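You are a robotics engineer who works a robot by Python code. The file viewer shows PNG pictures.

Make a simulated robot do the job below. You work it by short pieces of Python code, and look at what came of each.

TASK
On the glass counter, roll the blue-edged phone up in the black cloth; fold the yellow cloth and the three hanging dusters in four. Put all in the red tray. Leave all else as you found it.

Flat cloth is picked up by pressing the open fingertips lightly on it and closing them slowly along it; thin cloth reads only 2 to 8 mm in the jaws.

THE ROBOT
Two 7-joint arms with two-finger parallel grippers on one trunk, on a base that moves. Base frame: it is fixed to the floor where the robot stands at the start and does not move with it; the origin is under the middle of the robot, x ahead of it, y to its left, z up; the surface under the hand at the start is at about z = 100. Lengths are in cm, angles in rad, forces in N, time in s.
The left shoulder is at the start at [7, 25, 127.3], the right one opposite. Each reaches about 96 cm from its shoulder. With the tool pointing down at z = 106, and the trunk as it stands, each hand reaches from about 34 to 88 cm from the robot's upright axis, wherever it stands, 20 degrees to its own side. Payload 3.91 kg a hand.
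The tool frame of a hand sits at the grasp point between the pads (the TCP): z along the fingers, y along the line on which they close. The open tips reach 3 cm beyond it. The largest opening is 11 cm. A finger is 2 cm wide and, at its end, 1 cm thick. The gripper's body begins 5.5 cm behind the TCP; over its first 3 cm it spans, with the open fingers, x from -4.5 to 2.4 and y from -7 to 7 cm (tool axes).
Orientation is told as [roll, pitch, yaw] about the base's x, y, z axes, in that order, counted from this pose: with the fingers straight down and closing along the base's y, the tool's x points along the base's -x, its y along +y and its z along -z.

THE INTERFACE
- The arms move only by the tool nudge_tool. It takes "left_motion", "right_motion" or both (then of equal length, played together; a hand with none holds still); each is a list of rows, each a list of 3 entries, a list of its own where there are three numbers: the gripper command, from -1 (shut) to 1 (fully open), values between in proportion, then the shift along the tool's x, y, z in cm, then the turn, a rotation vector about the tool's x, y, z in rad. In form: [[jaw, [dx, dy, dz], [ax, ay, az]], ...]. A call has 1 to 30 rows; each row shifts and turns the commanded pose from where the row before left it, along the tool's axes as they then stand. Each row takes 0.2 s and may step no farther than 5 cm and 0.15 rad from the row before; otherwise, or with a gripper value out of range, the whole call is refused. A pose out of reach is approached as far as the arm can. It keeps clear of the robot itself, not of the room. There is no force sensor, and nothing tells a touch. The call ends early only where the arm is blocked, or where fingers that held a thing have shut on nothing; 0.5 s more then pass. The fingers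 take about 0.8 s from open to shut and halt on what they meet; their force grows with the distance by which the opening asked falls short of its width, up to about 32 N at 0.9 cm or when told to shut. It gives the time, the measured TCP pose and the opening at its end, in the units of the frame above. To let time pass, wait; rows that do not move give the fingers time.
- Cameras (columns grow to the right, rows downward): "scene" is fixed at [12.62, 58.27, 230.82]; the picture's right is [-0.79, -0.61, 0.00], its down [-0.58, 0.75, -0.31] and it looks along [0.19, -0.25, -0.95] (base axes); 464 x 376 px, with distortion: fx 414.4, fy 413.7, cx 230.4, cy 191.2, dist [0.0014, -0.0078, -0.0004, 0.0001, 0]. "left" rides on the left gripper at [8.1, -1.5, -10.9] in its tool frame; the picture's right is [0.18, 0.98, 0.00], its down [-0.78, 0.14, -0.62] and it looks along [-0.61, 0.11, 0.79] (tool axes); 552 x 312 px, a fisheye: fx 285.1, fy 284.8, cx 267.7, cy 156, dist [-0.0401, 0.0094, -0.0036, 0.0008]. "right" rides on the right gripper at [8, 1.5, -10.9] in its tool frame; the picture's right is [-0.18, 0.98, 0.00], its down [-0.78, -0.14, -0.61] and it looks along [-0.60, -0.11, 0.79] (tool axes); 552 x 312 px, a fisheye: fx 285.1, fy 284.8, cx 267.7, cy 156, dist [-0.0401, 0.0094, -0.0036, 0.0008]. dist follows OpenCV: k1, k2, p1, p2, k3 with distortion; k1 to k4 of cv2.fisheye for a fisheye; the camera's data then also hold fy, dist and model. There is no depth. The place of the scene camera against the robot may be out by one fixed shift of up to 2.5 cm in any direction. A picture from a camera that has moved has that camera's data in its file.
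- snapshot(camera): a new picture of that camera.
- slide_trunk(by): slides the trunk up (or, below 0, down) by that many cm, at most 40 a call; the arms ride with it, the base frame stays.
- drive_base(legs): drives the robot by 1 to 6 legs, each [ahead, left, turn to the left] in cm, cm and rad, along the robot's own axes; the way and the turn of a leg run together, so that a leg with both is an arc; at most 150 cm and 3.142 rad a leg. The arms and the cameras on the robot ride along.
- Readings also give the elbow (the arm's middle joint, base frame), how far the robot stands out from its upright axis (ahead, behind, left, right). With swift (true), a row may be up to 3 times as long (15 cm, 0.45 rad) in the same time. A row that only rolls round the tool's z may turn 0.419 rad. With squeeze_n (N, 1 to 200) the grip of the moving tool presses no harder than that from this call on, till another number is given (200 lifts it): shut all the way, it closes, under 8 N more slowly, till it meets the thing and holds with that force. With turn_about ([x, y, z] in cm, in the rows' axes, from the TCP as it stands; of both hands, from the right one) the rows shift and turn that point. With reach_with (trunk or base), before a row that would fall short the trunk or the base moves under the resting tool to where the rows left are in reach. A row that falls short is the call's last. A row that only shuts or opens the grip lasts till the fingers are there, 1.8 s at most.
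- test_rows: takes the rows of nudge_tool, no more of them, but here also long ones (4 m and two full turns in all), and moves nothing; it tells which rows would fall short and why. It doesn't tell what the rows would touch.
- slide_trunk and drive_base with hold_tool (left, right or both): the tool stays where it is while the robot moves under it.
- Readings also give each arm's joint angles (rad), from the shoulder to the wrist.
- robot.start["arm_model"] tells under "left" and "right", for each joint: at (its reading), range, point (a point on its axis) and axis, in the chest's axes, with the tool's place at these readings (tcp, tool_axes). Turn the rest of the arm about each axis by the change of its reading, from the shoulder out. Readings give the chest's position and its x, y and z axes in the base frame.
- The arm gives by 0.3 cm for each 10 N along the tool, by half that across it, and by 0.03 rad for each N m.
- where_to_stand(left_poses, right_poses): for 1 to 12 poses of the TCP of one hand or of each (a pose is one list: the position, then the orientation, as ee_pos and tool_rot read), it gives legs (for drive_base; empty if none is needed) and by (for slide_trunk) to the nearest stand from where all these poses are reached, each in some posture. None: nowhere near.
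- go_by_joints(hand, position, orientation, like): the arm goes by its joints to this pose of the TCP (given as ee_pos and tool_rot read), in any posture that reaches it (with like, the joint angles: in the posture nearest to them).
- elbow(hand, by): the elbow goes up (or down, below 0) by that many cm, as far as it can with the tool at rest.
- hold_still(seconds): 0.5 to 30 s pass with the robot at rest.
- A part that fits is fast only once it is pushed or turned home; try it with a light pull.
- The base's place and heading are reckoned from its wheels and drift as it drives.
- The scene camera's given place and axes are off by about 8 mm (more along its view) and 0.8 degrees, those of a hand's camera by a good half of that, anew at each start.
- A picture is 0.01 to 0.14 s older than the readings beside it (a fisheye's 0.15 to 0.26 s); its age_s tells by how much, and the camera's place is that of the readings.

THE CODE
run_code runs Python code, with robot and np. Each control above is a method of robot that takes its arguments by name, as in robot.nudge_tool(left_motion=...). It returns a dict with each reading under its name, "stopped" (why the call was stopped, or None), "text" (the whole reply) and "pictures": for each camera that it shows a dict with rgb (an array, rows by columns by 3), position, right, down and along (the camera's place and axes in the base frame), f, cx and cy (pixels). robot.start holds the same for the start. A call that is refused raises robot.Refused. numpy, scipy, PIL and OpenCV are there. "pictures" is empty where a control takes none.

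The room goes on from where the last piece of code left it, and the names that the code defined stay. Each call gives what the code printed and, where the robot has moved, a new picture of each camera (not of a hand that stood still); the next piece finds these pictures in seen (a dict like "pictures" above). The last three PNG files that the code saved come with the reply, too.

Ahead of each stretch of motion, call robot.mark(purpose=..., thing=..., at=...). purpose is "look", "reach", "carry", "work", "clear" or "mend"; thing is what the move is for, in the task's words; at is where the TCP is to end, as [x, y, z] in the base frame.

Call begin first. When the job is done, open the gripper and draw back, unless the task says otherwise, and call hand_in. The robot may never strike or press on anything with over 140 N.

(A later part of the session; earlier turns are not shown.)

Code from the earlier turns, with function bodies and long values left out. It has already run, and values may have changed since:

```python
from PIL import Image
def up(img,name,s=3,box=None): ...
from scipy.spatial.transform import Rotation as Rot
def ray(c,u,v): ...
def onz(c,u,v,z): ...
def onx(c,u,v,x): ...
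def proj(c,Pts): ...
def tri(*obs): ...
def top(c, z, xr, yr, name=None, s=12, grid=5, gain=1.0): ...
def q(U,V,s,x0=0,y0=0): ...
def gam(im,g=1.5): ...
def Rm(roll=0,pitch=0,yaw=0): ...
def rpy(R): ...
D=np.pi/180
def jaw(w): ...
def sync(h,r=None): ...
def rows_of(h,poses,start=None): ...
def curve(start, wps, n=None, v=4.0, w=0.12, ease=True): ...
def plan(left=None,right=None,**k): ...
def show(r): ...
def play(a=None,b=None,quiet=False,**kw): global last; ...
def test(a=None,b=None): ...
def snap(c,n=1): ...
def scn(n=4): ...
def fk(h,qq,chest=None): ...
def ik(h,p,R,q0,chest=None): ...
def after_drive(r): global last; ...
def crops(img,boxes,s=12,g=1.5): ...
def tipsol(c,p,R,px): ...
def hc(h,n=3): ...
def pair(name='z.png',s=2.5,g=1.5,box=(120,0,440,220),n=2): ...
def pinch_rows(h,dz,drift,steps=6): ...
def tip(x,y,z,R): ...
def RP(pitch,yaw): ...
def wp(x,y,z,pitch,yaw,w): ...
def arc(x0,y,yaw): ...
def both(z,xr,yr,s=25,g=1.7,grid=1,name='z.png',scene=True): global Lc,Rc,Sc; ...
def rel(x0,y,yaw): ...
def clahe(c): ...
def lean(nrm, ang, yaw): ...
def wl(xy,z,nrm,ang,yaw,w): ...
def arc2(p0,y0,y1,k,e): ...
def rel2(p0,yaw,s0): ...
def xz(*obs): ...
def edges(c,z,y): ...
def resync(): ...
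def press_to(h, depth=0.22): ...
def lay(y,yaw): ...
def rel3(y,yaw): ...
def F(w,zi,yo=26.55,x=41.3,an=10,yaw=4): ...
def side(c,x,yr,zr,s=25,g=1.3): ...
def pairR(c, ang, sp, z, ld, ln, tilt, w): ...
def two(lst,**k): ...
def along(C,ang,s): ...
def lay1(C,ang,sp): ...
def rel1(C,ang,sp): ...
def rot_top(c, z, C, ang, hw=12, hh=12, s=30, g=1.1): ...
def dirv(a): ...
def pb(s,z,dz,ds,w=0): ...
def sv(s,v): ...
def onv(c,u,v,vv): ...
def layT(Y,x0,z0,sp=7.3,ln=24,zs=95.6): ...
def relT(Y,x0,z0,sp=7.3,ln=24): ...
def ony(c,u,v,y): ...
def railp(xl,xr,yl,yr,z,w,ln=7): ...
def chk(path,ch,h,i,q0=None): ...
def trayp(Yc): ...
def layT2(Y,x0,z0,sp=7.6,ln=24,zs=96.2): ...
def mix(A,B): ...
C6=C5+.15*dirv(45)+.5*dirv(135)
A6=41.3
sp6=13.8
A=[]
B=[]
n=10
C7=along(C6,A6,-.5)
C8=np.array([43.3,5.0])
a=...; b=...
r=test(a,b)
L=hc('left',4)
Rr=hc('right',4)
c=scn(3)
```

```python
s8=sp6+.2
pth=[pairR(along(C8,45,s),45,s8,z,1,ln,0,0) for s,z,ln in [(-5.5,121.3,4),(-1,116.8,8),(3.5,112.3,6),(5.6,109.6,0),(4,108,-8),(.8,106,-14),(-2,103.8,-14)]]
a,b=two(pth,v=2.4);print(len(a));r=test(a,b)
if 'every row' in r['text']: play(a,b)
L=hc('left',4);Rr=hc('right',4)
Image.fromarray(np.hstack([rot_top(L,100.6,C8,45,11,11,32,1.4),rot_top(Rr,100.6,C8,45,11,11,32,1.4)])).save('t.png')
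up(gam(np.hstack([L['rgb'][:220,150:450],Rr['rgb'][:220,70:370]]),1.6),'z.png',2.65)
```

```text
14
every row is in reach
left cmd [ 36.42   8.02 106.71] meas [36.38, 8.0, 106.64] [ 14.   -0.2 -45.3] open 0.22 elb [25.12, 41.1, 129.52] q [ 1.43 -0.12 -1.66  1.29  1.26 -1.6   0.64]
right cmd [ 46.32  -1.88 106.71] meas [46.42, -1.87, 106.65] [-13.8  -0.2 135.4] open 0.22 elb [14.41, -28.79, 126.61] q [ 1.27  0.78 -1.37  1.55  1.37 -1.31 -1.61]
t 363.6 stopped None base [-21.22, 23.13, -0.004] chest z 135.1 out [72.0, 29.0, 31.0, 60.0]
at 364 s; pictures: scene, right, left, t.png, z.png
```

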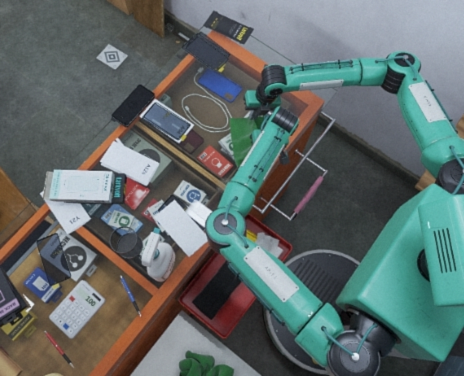

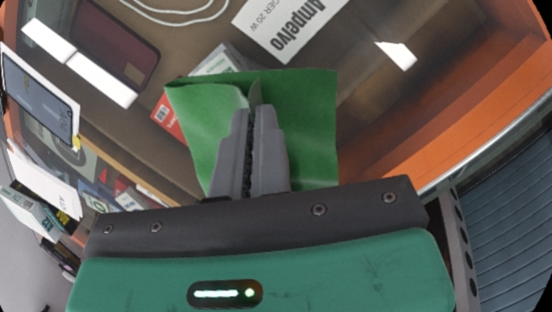

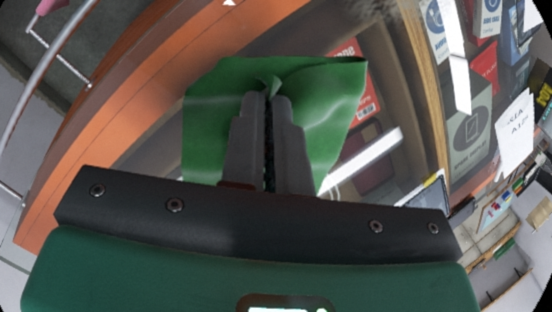

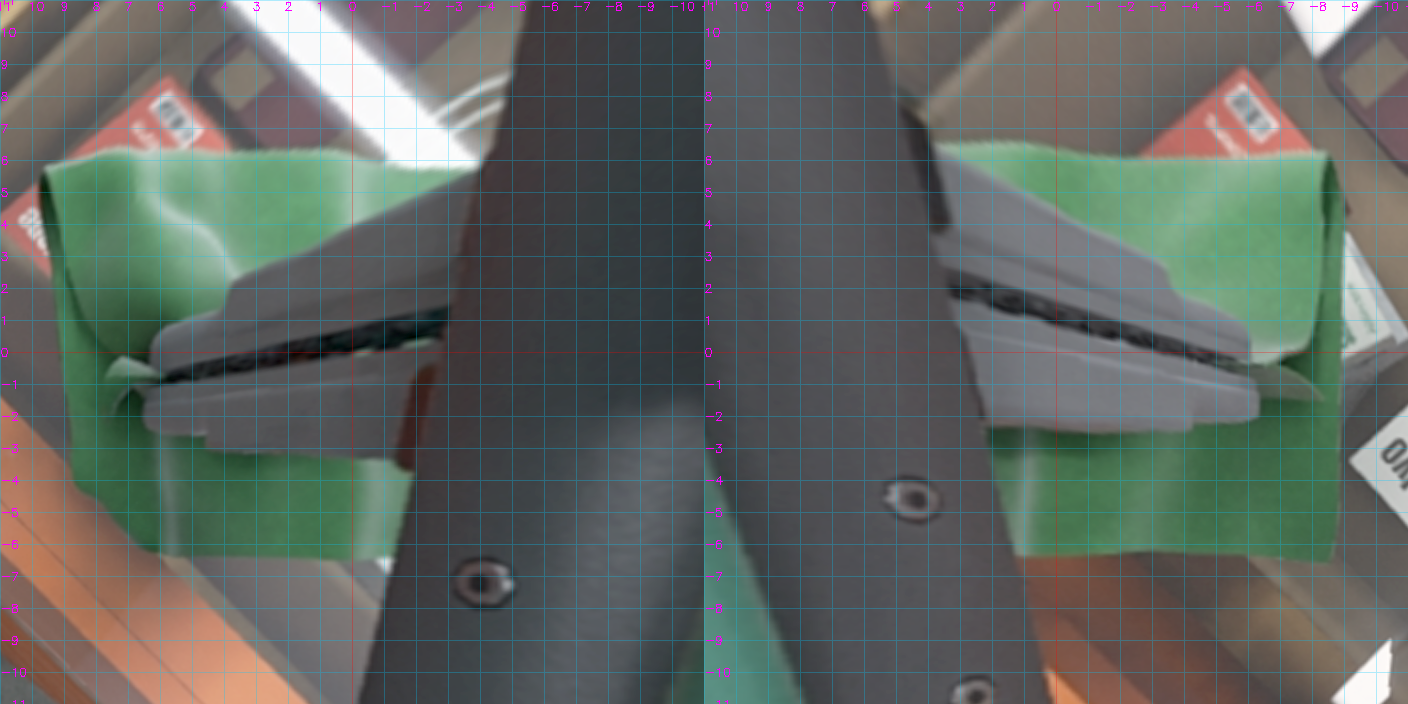

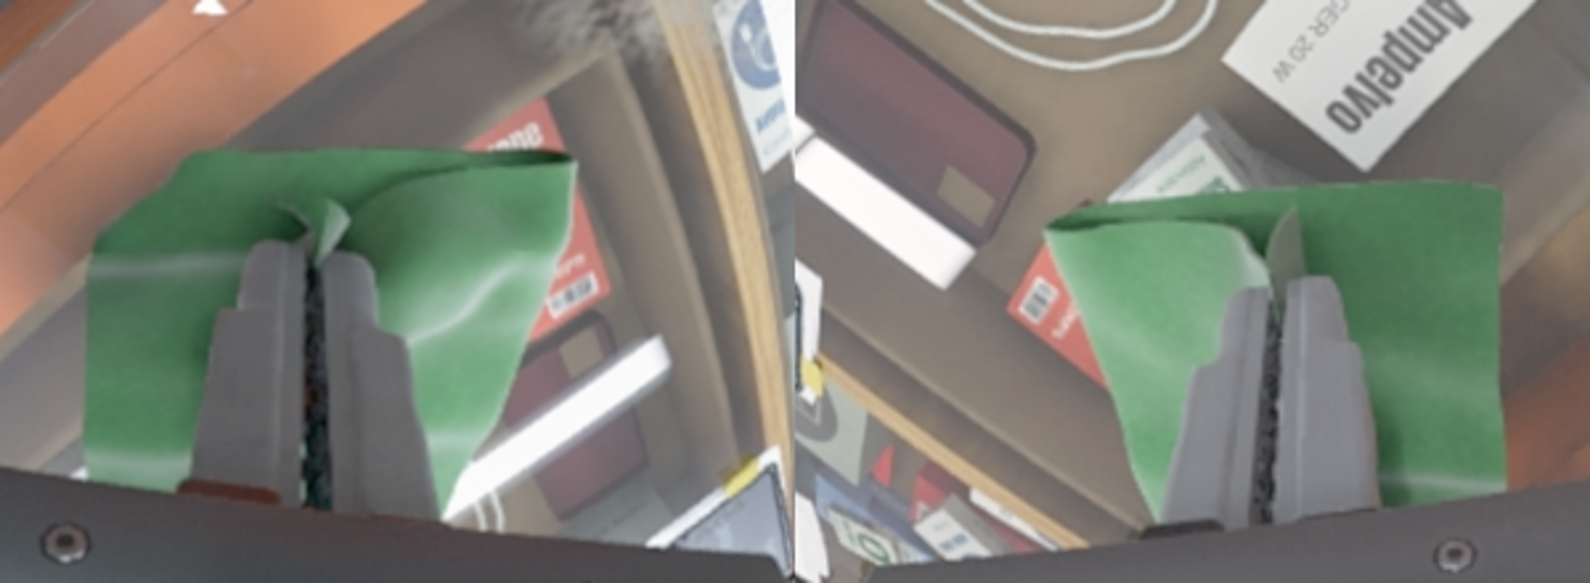

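```python
pth=[pairR(along(C8,45,s),45,s8,z,1,ln,0,0) for s,z,ln in [(-3.1,102.5,-2),(-3.2,101.8,8),(-2.7,101.15,8),(-2.5,100.8,0)]]
a,b=two(pth,v=.9,w=.1);print(len(a))
play(a,b)
pair('z.png',box=(120,0,440,220),s=2.5)
```

```text
8
left cmd [ 36.58   8.18 103.8 ] meas [36.65, 8.12, 103.75] [ -0.1  -0.1 -45.4] open 0.22 elb [24.71, 43.5, 125.68] q [ 1.33 -0.06 -1.57  1.24  1.34 -1.51  0.52]
right cmd [ 46.48  -1.72 103.8 ] meas [46.53, -1.69, 103.77] [ -0.2  -0.3 135.1] open 0.22 elb [17.49, -25.01, 126.4] q [ 1.29  0.65 -1.44  1.4   1.36 -1.49 -1.62]
t 365.7 stopped None base [-21.22, 23.13, -0.002] chest z 135.1 out [74.0, 29.0, 31.0, 56.0]
at 366 s; pictures: scene, right, left, z.png
```

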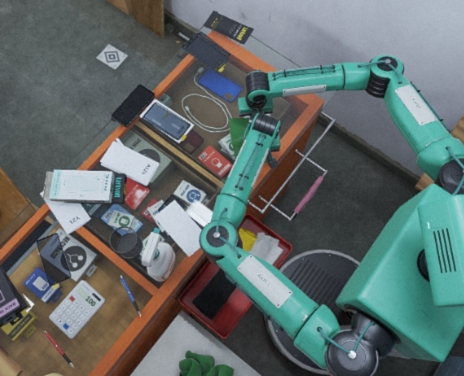

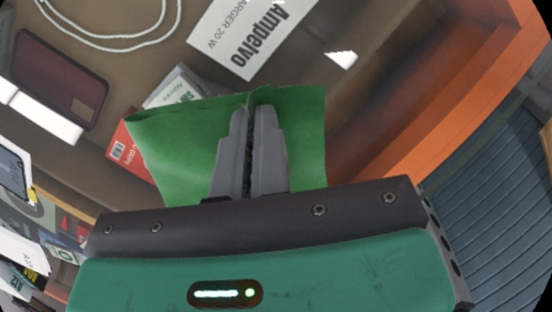

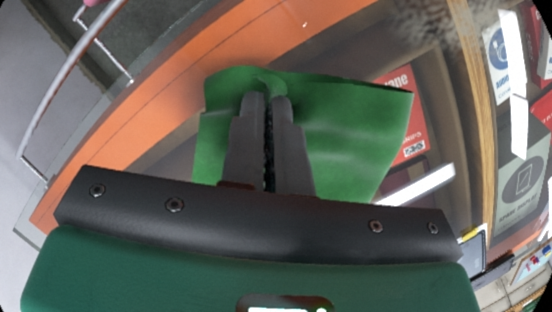

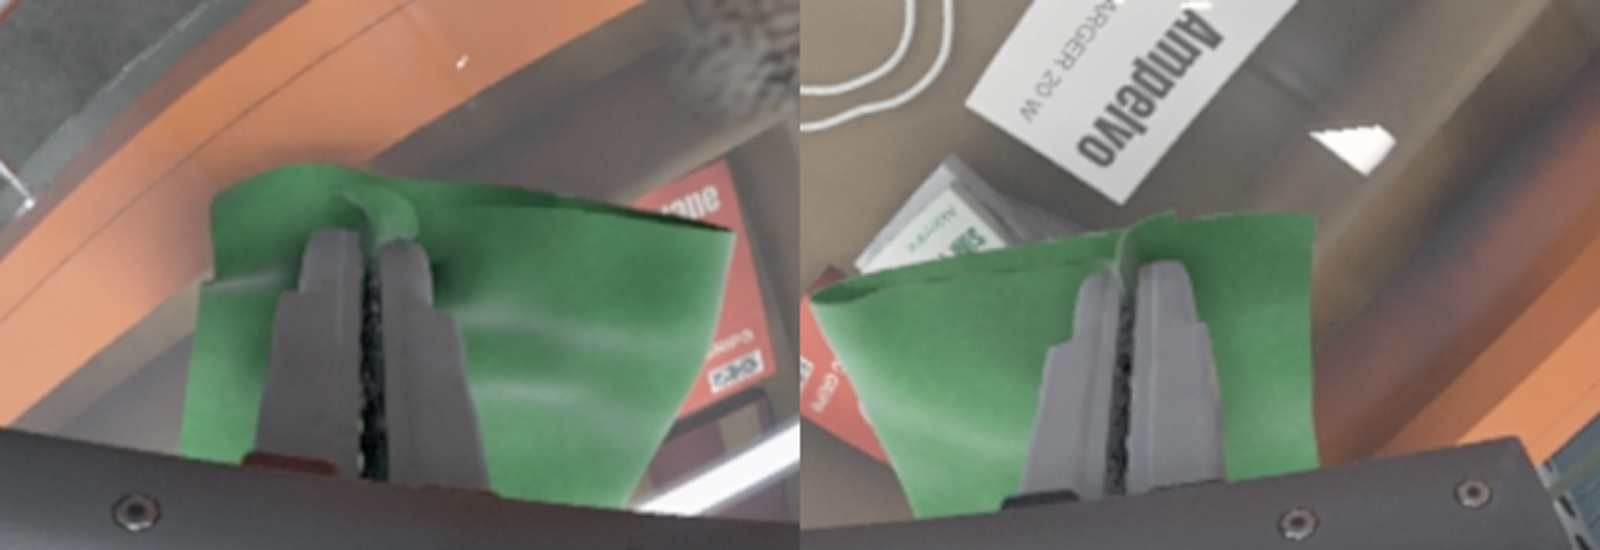

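```python
r=[pairR(along(C8,45,s),45,s8,z,1,0,0,w) for s,z,w in [(-2.6,100.66,1.3),(-2.8,100.64,2.0),(-3.0,100.66,2.8),(-3.1,101.2,3.4),(-3.1,102.4,3.6),(-3.0,104.2,4)]]
play([x[0] for x in r],[x[1] for x in r])
L=hc('left',4);Rr=hc('right',4)
Image.fromarray(np.hstack([rot_top(L,100.6,C8,45,11,11,32,1.4),rot_top(Rr,100.6,C8,45,11,11,32,1.4)])).save('t.png')
up(gam(np.hstack([L['rgb'][:220,150:450],Rr['rgb'][:220,70:370]]),1.6),'z.png',2.65)
```

```text
left cmd [ 36.23   7.83 107.2 ] meas [36.19, 7.74, 107.09] [  0.2  -0.1 -45.4] open 4.02 elb [25.09, 43.41, 127.7] q [ 1.38 -0.06 -1.55  1.28  1.38 -1.54  0.55]
right cmd [ 46.13  -2.07 107.2 ] meas [46.18, -2.15, 107.07] [-1.00e-01 -1.00e-01  1.35e+02] open 4.0 elb [17.29, -25.8, 128.19] q [ 1.35  0.68 -1.44  1.44  1.4  -1.53 -1.6 ]
t 367.4 stopped None base [-21.22, 23.13, -0.004] chest z 135.13 out [74.0, 29.0, 31.0, 56.0]
at 367 s; pictures: scene, right, left, t.png, z.png
```

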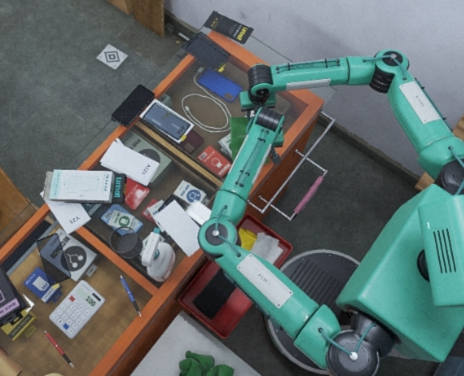

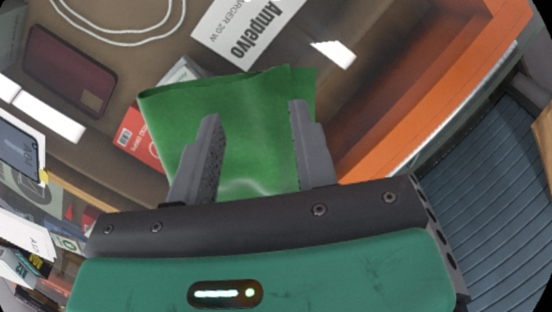

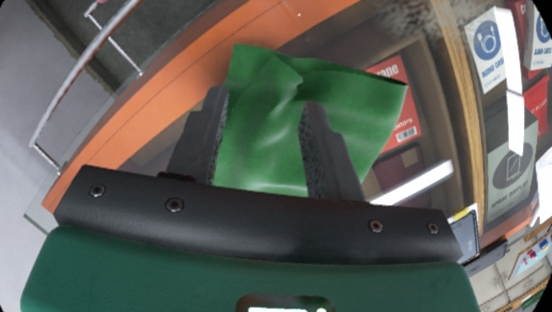

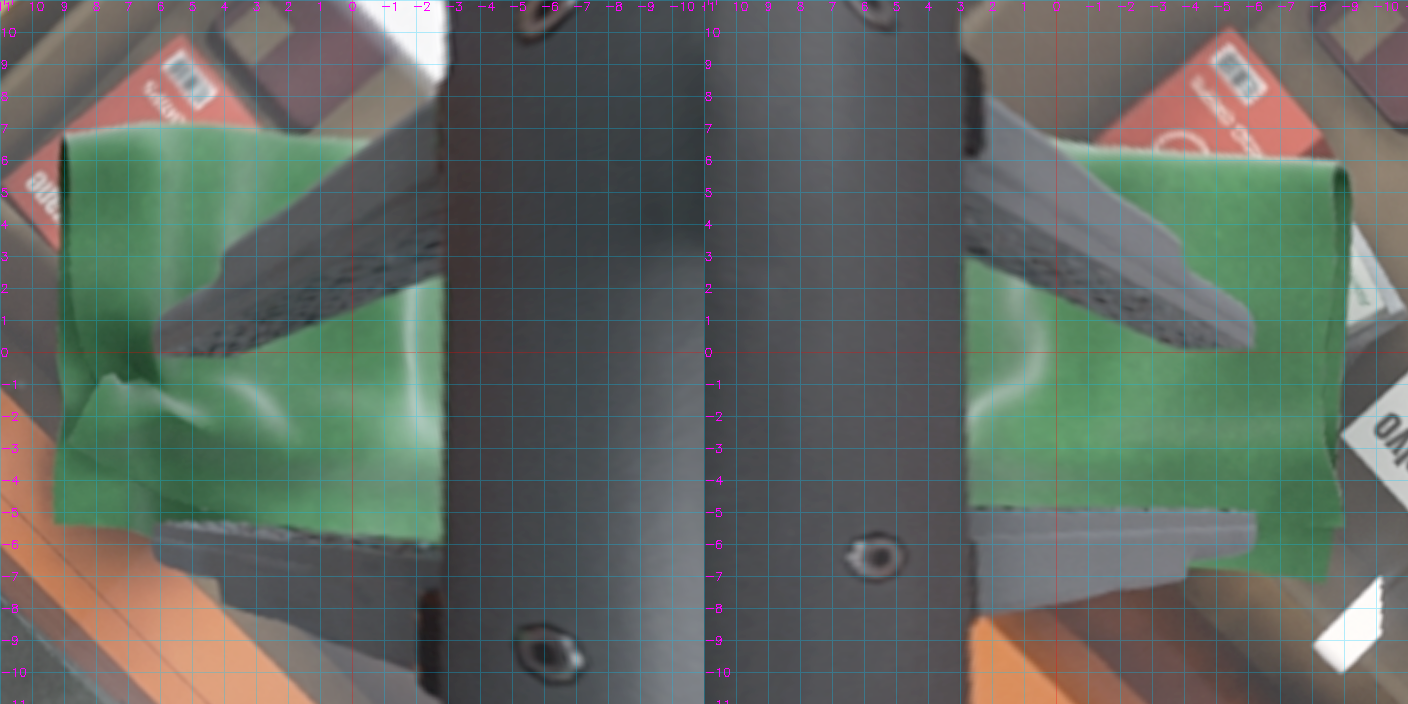

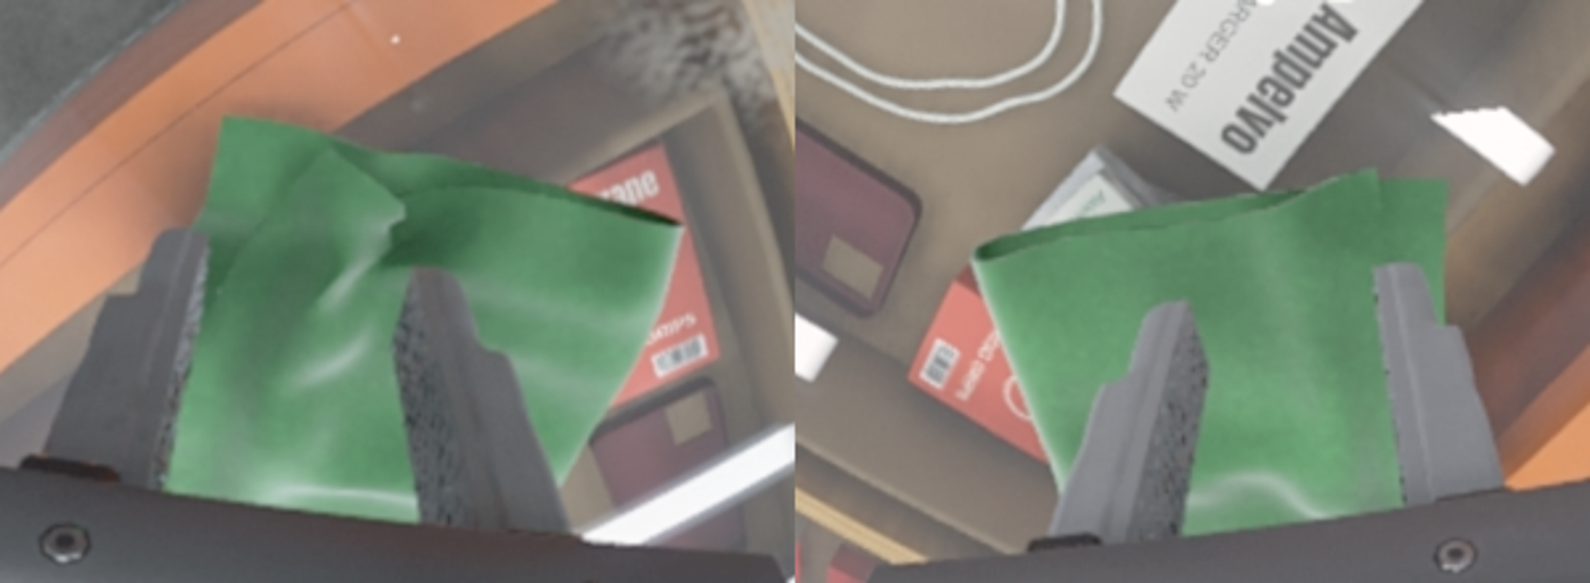

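```python
def pr2(c,ang,vl,vr,z,tl,tr,wl_,wr_=None,ld=1,ln=0,ul=0,ur=0,zr=None):
    # two hands on a ridge: offsets vl, vr along it from c, each with its own outward tilt
    Q=Rot.from_euler('z',ang*D).as_matrix();out=[]
    for s,v,t_,w,u,zz in ((1,vl,tl,wl_,ul,z),(-1,vr,tr,wl_ if wr_ is None else wr_,ur,z if zr is None else zr)):
        R=Q@Rot.from_euler('y',ld*ln*D).as_matrix()@Rot.from_euler('x',-s*t_*D).as_matrix()@Rm(yaw=-s*90*D)
        t=np.array([c[0],c[1],zz])+Q@np.array([u,v,0]);out.append((t-3*R[:,2],R,w))
    return out
robot.mark(purpose='reach',thing='green duster',at=[46.5,8.3,103.6])
pth=[pr2(along(C8,45,-2),20,6.3,-6.5,105.3,5,0,4.8),pr2(along(C8,45,-.8),-15,5,-6,105,10,0,5.8),pr2(C8,-48.5,4.3,-5.8,103,12,0,6.5)]
a,b=two(pth,v=3.5,w=.135);print(len(a));r=test(a,b)
if 'every row' in r['text']: play(a,b)
L=hc('left',5);Rr=hc('right',5)
Image.fromarray(np.hstack([rot_top(L,100.6,C8,-48.5,10,12,34,1.4),rot_top(Rr,100.6,C8,-48.5,10,12,34,1.4)])).save('t.png')
up(gam(Rr['rgb'],1.6),'r.png',4.5,box=(90,20,420,200))
```

```text
14
every row is in reach
left cmd [ 46.99   8.26 105.93] meas [47.02, 8.13, 105.82] [-1.000e-01 -1.190e+01 -1.389e+02] open 6.62 elb [24.01, 37.69, 127.48] q [ 1.37 -0.2  -1.46  0.66  1.53 -1.51 -1.57]
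right cmd [ 38.96   1.16 106.  ] meas [39.02, 1.1, 105.93] [ 0.3  0.  41.6] open 6.4 elb [15.2, -27.62, 125.39] q [ 1.24  0.73 -1.37  1.71  1.33 -1.58  0.22]
t 371.1 stopped None base [-21.22, 23.13, -0.004] chest z 134.98 out [77.0, 29.0, 32.0, 58.0]
at 371 s; pictures: scene, right, left, t.png, r.png
```

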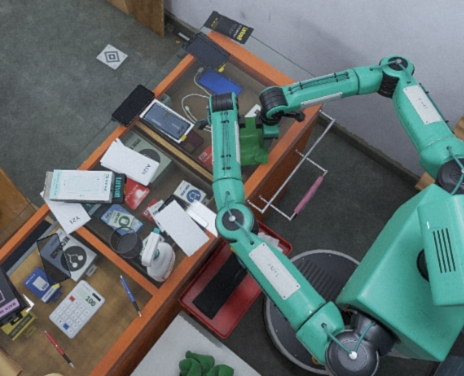

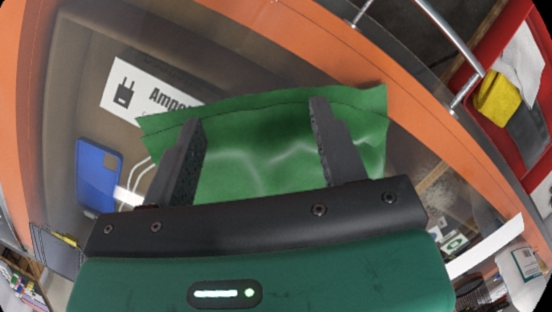

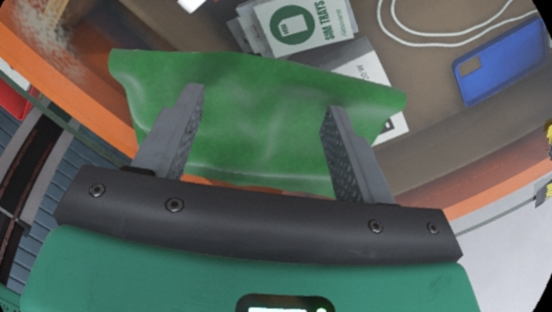

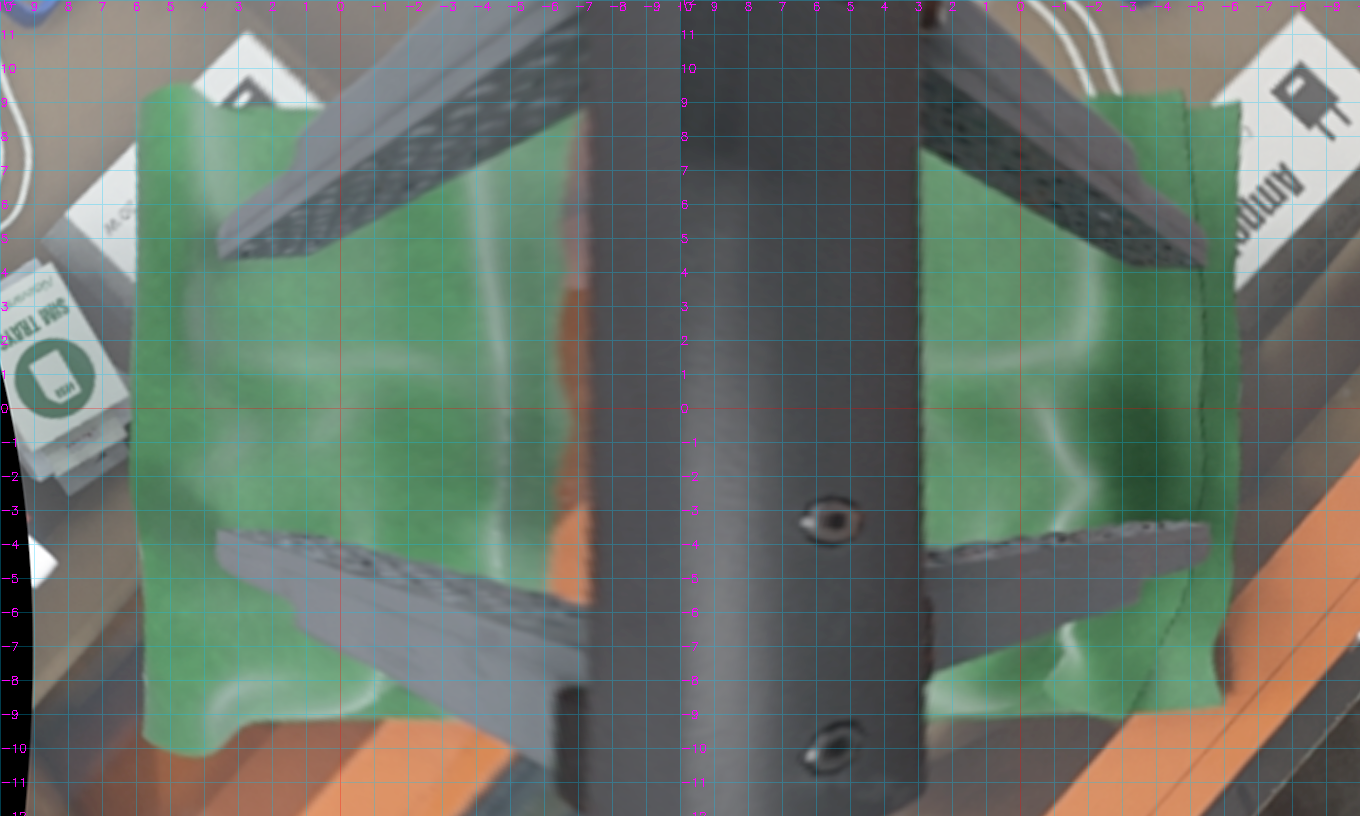

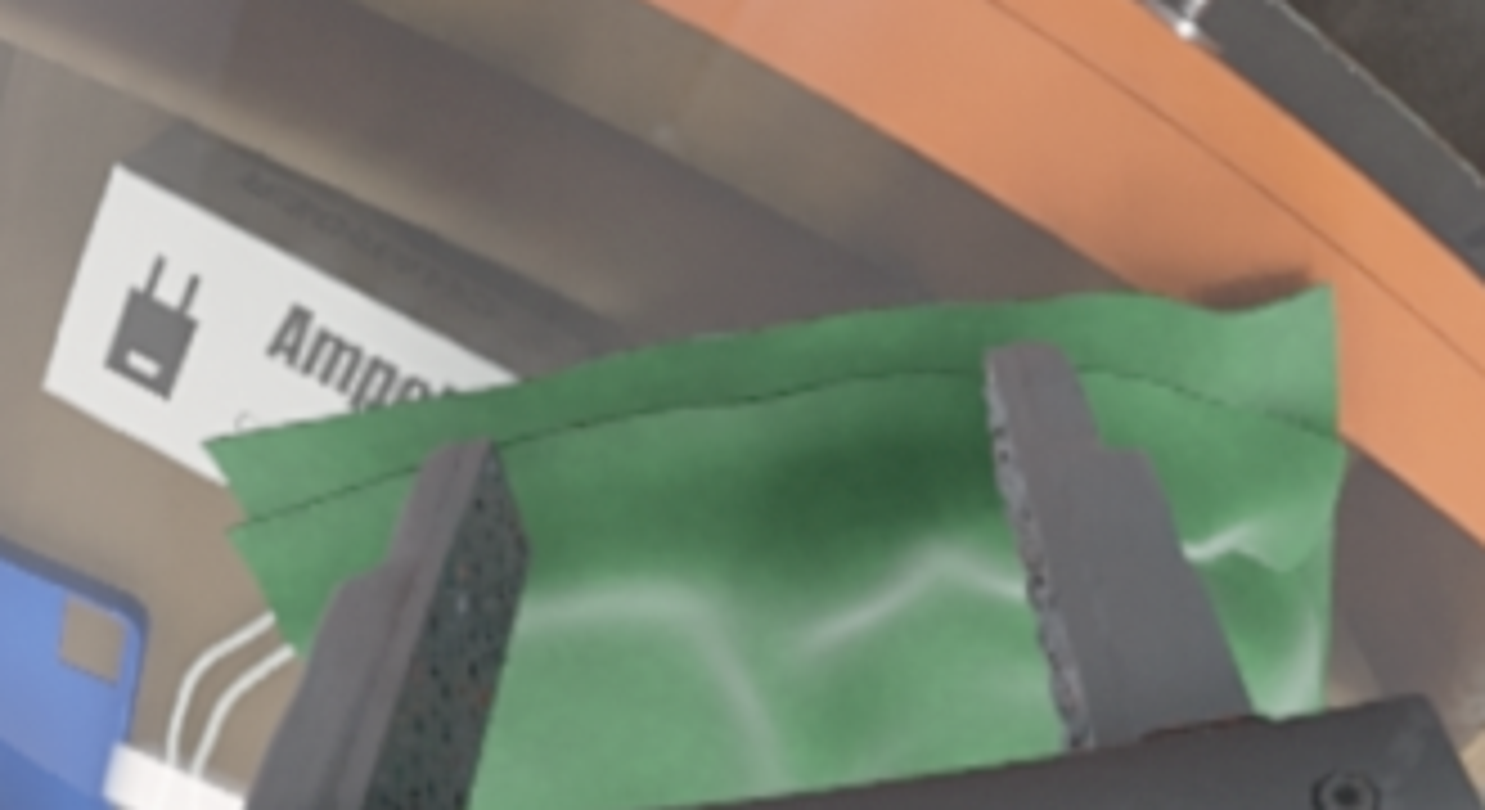

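```python
A9=-48.5
a,b=two([pr2(C8,A9,4.1,-6.45,101.4,12,-2,6.2),pr2(C8,A9,4.1,-6.45,100.55,12,-2,6.2,zr=100.42)],n=3)
play(a,b)
L=hc('left',4);Rr=hc('right',4)
Image.fromarray(np.hstack([rot_top(L,100.6,C8,A9,10,12,34,1.4),rot_top(Rr,100.6,C8,A9,10,12,34,1.4)])).save('t.png')
up(gam(Rr['rgb'],1.6),'r.png',4.5,box=(90,20,420,200))
```

```text
left cmd [ 46.84   8.13 103.48] meas [46.89, 8.03, 103.63] [   0.3  -11.8 -138.9] open 6.21 elb [23.7, 37.3, 126.8] q [ 1.35 -0.21 -1.5   0.64  1.55 -1.46 -1.59]
right cmd [ 38.55   0.8  103.42] meas [38.54, 0.82, 103.54] [ 0.   1.7 41.6] open 6.1 elb [15.1, -27.28, 124.5] q [ 1.21  0.73 -1.39  1.69  1.3  -1.57  0.21]
t 372.1 stopped None base [-21.22, 23.13, -0.004] chest z 135.06 out [77.0, 29.0, 32.0, 58.0]
at 372 s; pictures: scene, right, left, t.png, r.png
```

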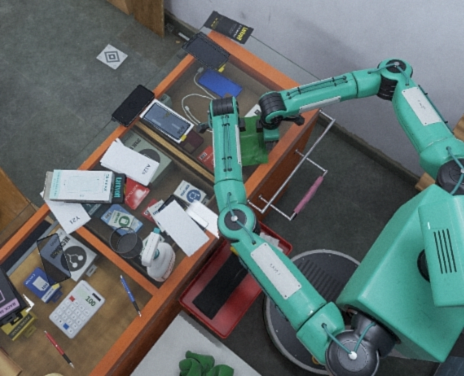

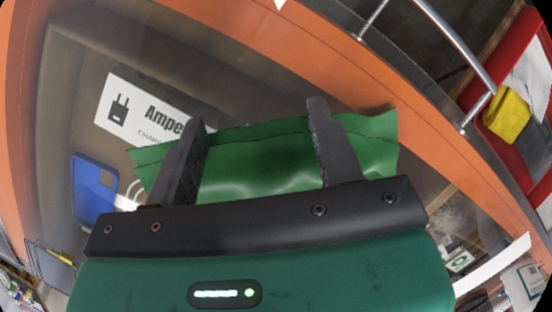

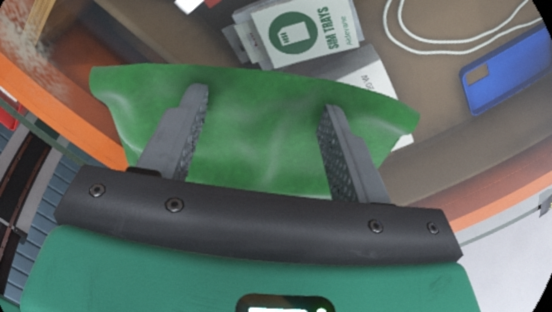

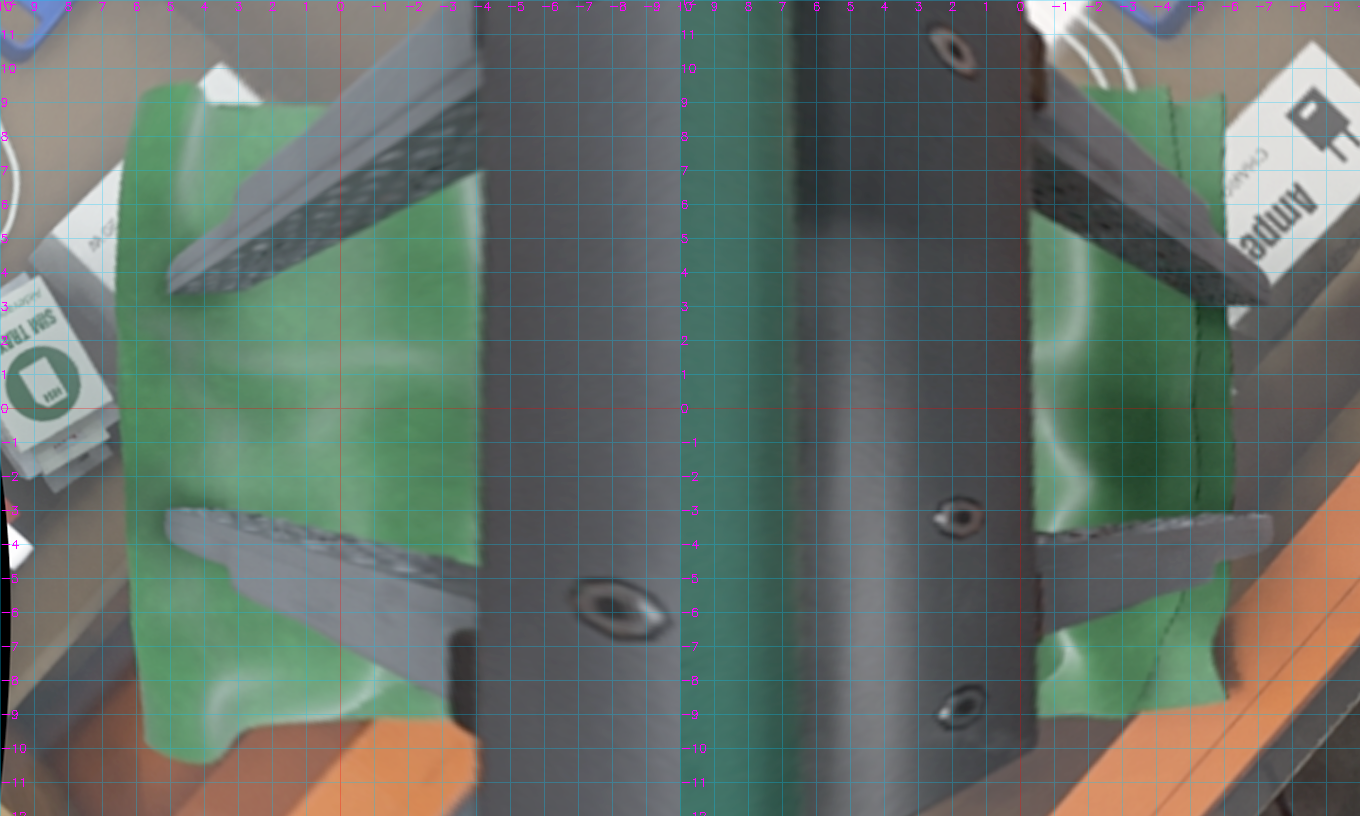

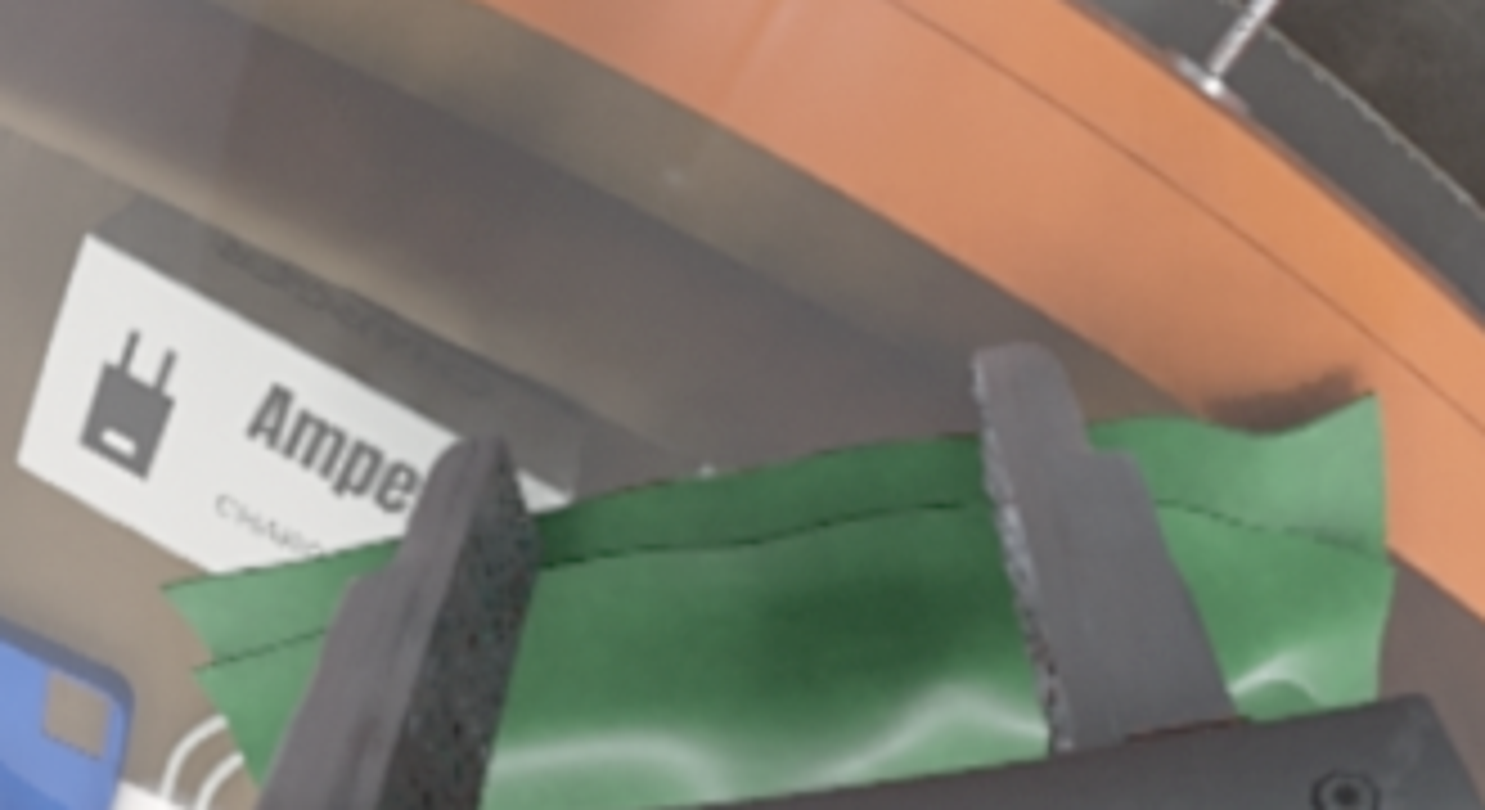

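```python
robot.mark(purpose='work',thing='green duster',at=[46.8,8.1,103.6])
play(pinch_rows('left',-.04,[0,0,.12],10),pinch_rows('right',-.06,[0,0,.1],10))
pair('z.png',box=(100,20,440,220),s=2.35)
```

```text
left cmd [ 46.84   8.13 103.56] meas [46.92, 8.0, 103.62] [ 1.000e-01 -1.160e+01 -1.389e+02] open 0.7 elb [23.69, 37.1, 126.8] q [ 1.35 -0.22 -1.5   0.62  1.55 -1.47 -1.59]
right cmd [ 38.55   0.8  103.46] meas [38.6, 0.8, 103.55] [ 0.   1.7 41.5] open 0.32 elb [15.11, -27.29, 124.41] q [ 1.21  0.72 -1.39  1.68  1.3  -1.57  0.21]
t 381.1 stopped None base [-21.22, 23.13, -0.004] chest z 135.04 out [77.0, 29.0, 32.0, 58.0]
at 381 s; pictures: scene, right, left, z.png
```

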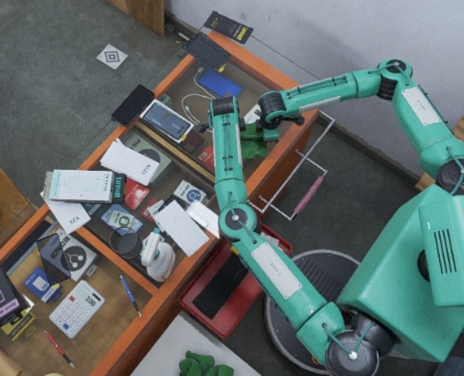

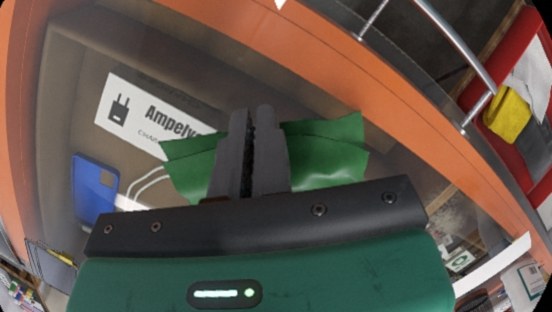

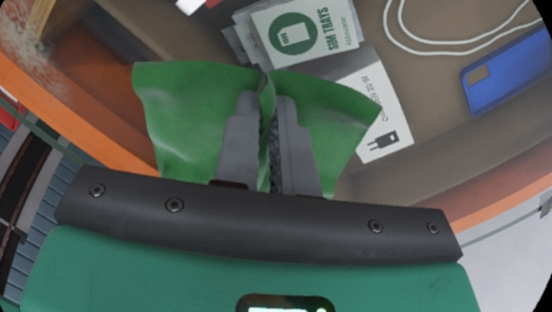

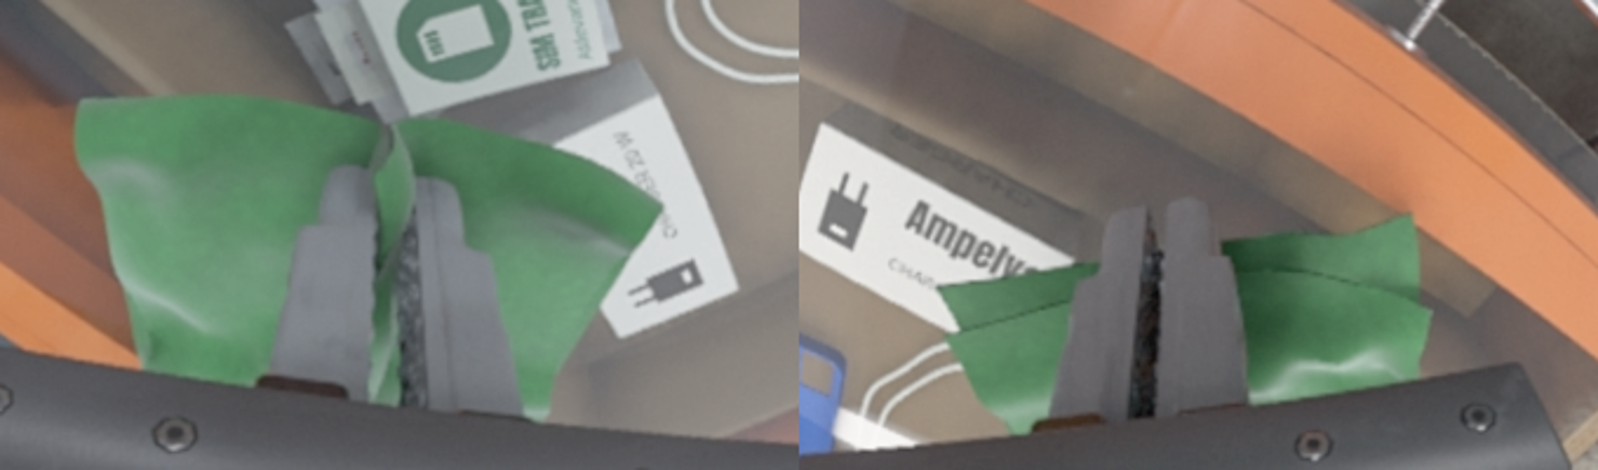

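```python
a,b=two([pr2(C8,A9,4.1,-6.45,101.6,12,-2,0),pr2(C8,A9,4.1,-6.45,104,12,-2,0),pr2(C8+[-.5,1.5],-42,4.1,-6.45,109,12,0,0)],v=1.8)
play(a,b)
pair('z.png',box=(130,0,400,200),s=2.95)
c=scn(3); up(gam(c['rgb'],1.3),'s.png',8,box=(200,80,310,190))
```

```text
left cmd [ 45.96  10.01 111.93] meas [45.97, 9.91, 111.84] [ 1.000e-01 -1.170e+01 -1.323e+02] open 0.35 elb [25.41, 42.38, 130.39] q [ 1.45 -0.08 -1.46  0.89  1.59 -1.54 -1.34]
right cmd [ 38.48   1.71 112.  ] meas [38.56, 1.67, 112.02] [ 0.1  0.  48.3] open 0.32 elb [15.82, -27.68, 127.99] q [ 1.33  0.74 -1.33  1.75  1.4  -1.67  0.14]
t 382.8 stopped None base [-21.22, 23.13, -0.004] chest z 135.0 out [76.0, 29.0, 31.0, 58.0]
at 384 s; pictures: scene, right, left, z.png, s.png
```

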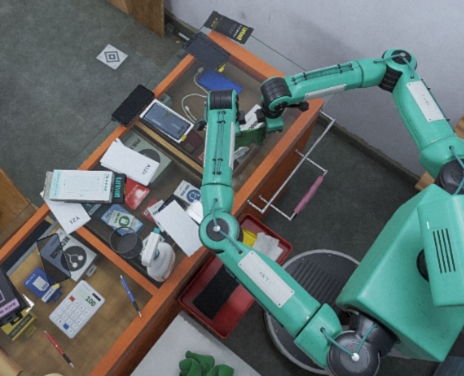

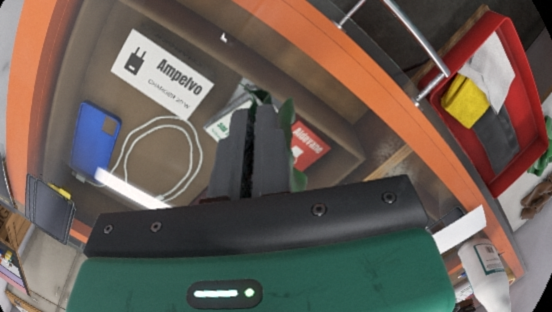

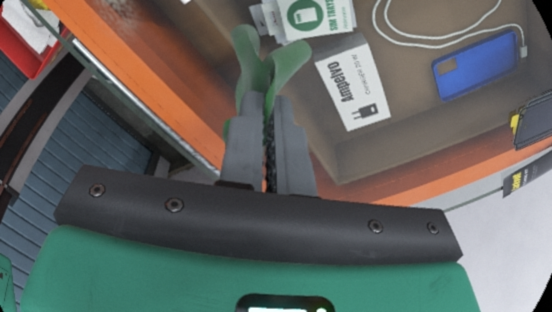

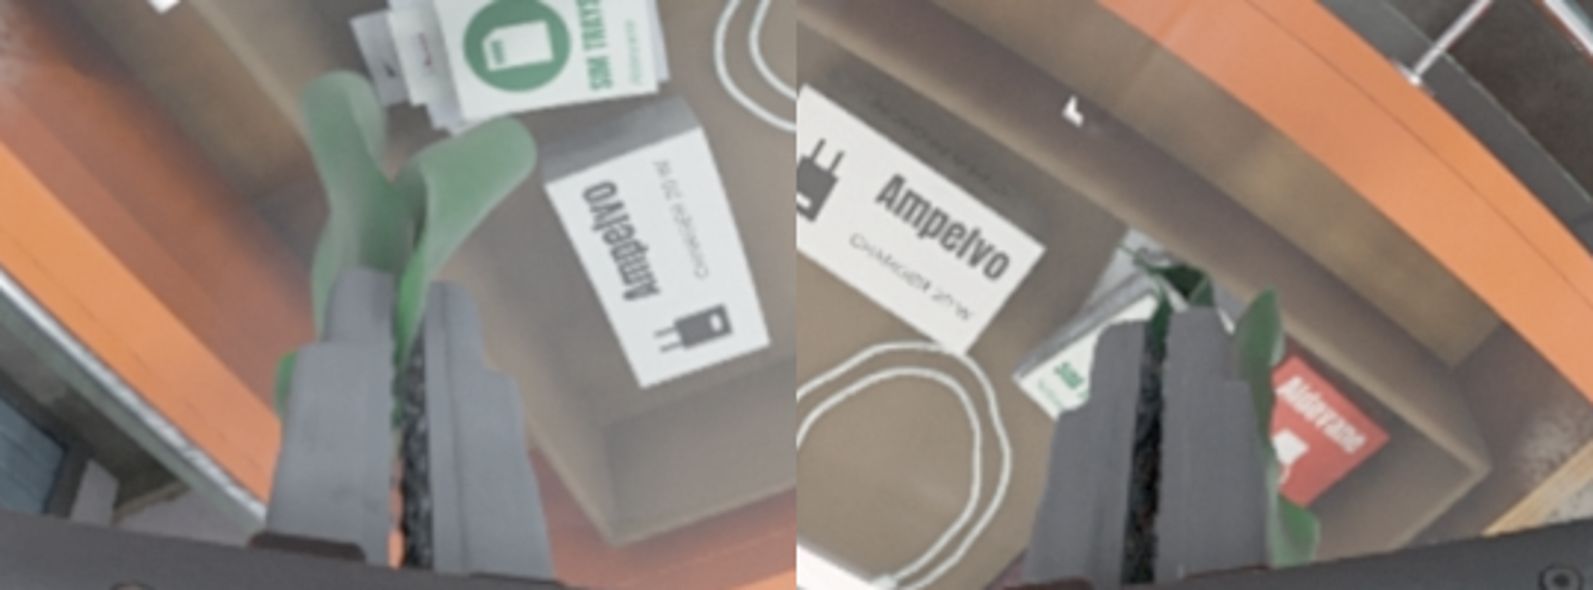

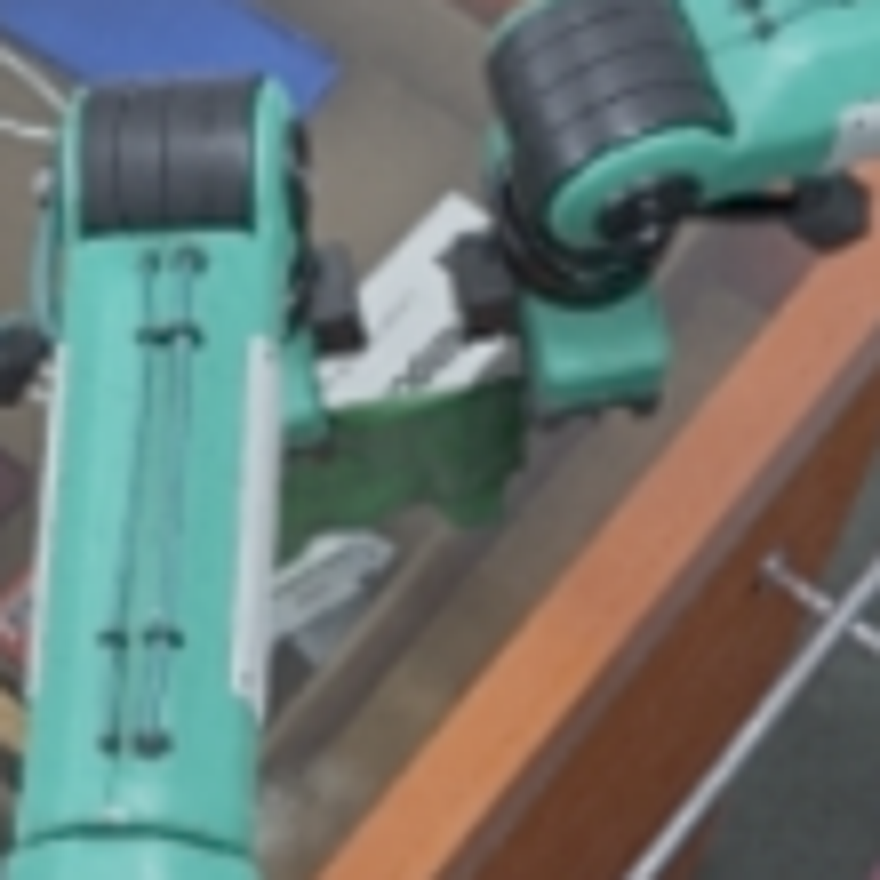

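```python
robot.mark(purpose='carry',thing='green duster',at=[13,58.6,91.2])
Y=53.9
def g(x,y,z,ln,ang=0,w=0,vl=4.1,vr=-6.45): return pr2((x,y),ang,vl,vr,z,12,0,w,ld=-1,ln=ln)
pth=[g(33,24,110,2,-20),g(24,43,106.5,14,-3),g(24.8,Y,97.8,26)]
a,b=two(pth,v=4.2);print(len(a));r=test(a,b)
if 'every row' in r['text']: play(a,b)
L=hc('left',3);Rr=hc('right',3)
up(gam(np.vstack([L['rgb'][:230,80:480],Rr['rgb'][:230,80:480]]),1.6),'z.png',2.6)
```

```text
15
every row is in reach
left cmd [ 23.51  58.62 100.44] meas [23.79, 58.61, 100.15] [ 26.4 -10.8 -95.7] open 0.32 elb [-8.0, 87.3, 131.3] q [ 0.97  1.45 -1.52  2.24  0.87 -0.76 -0.59]
right cmd [ 23.48  47.45 100.5 ] meas [23.45, 47.36, 100.57] [-25.8  -0.2  89.9] open 0.32 elb [21.8, 11.11, 123.6] q [ 1.27 -0.29 -1.78  1.48  0.85 -1.54  0.29]
t 388.3 stopped None base [-21.22, 23.13, -0.004] chest z 135.15 out [51.0, 29.0, 72.0, 32.0]
at 388 s; pictures: scene, right, left, z.png
```

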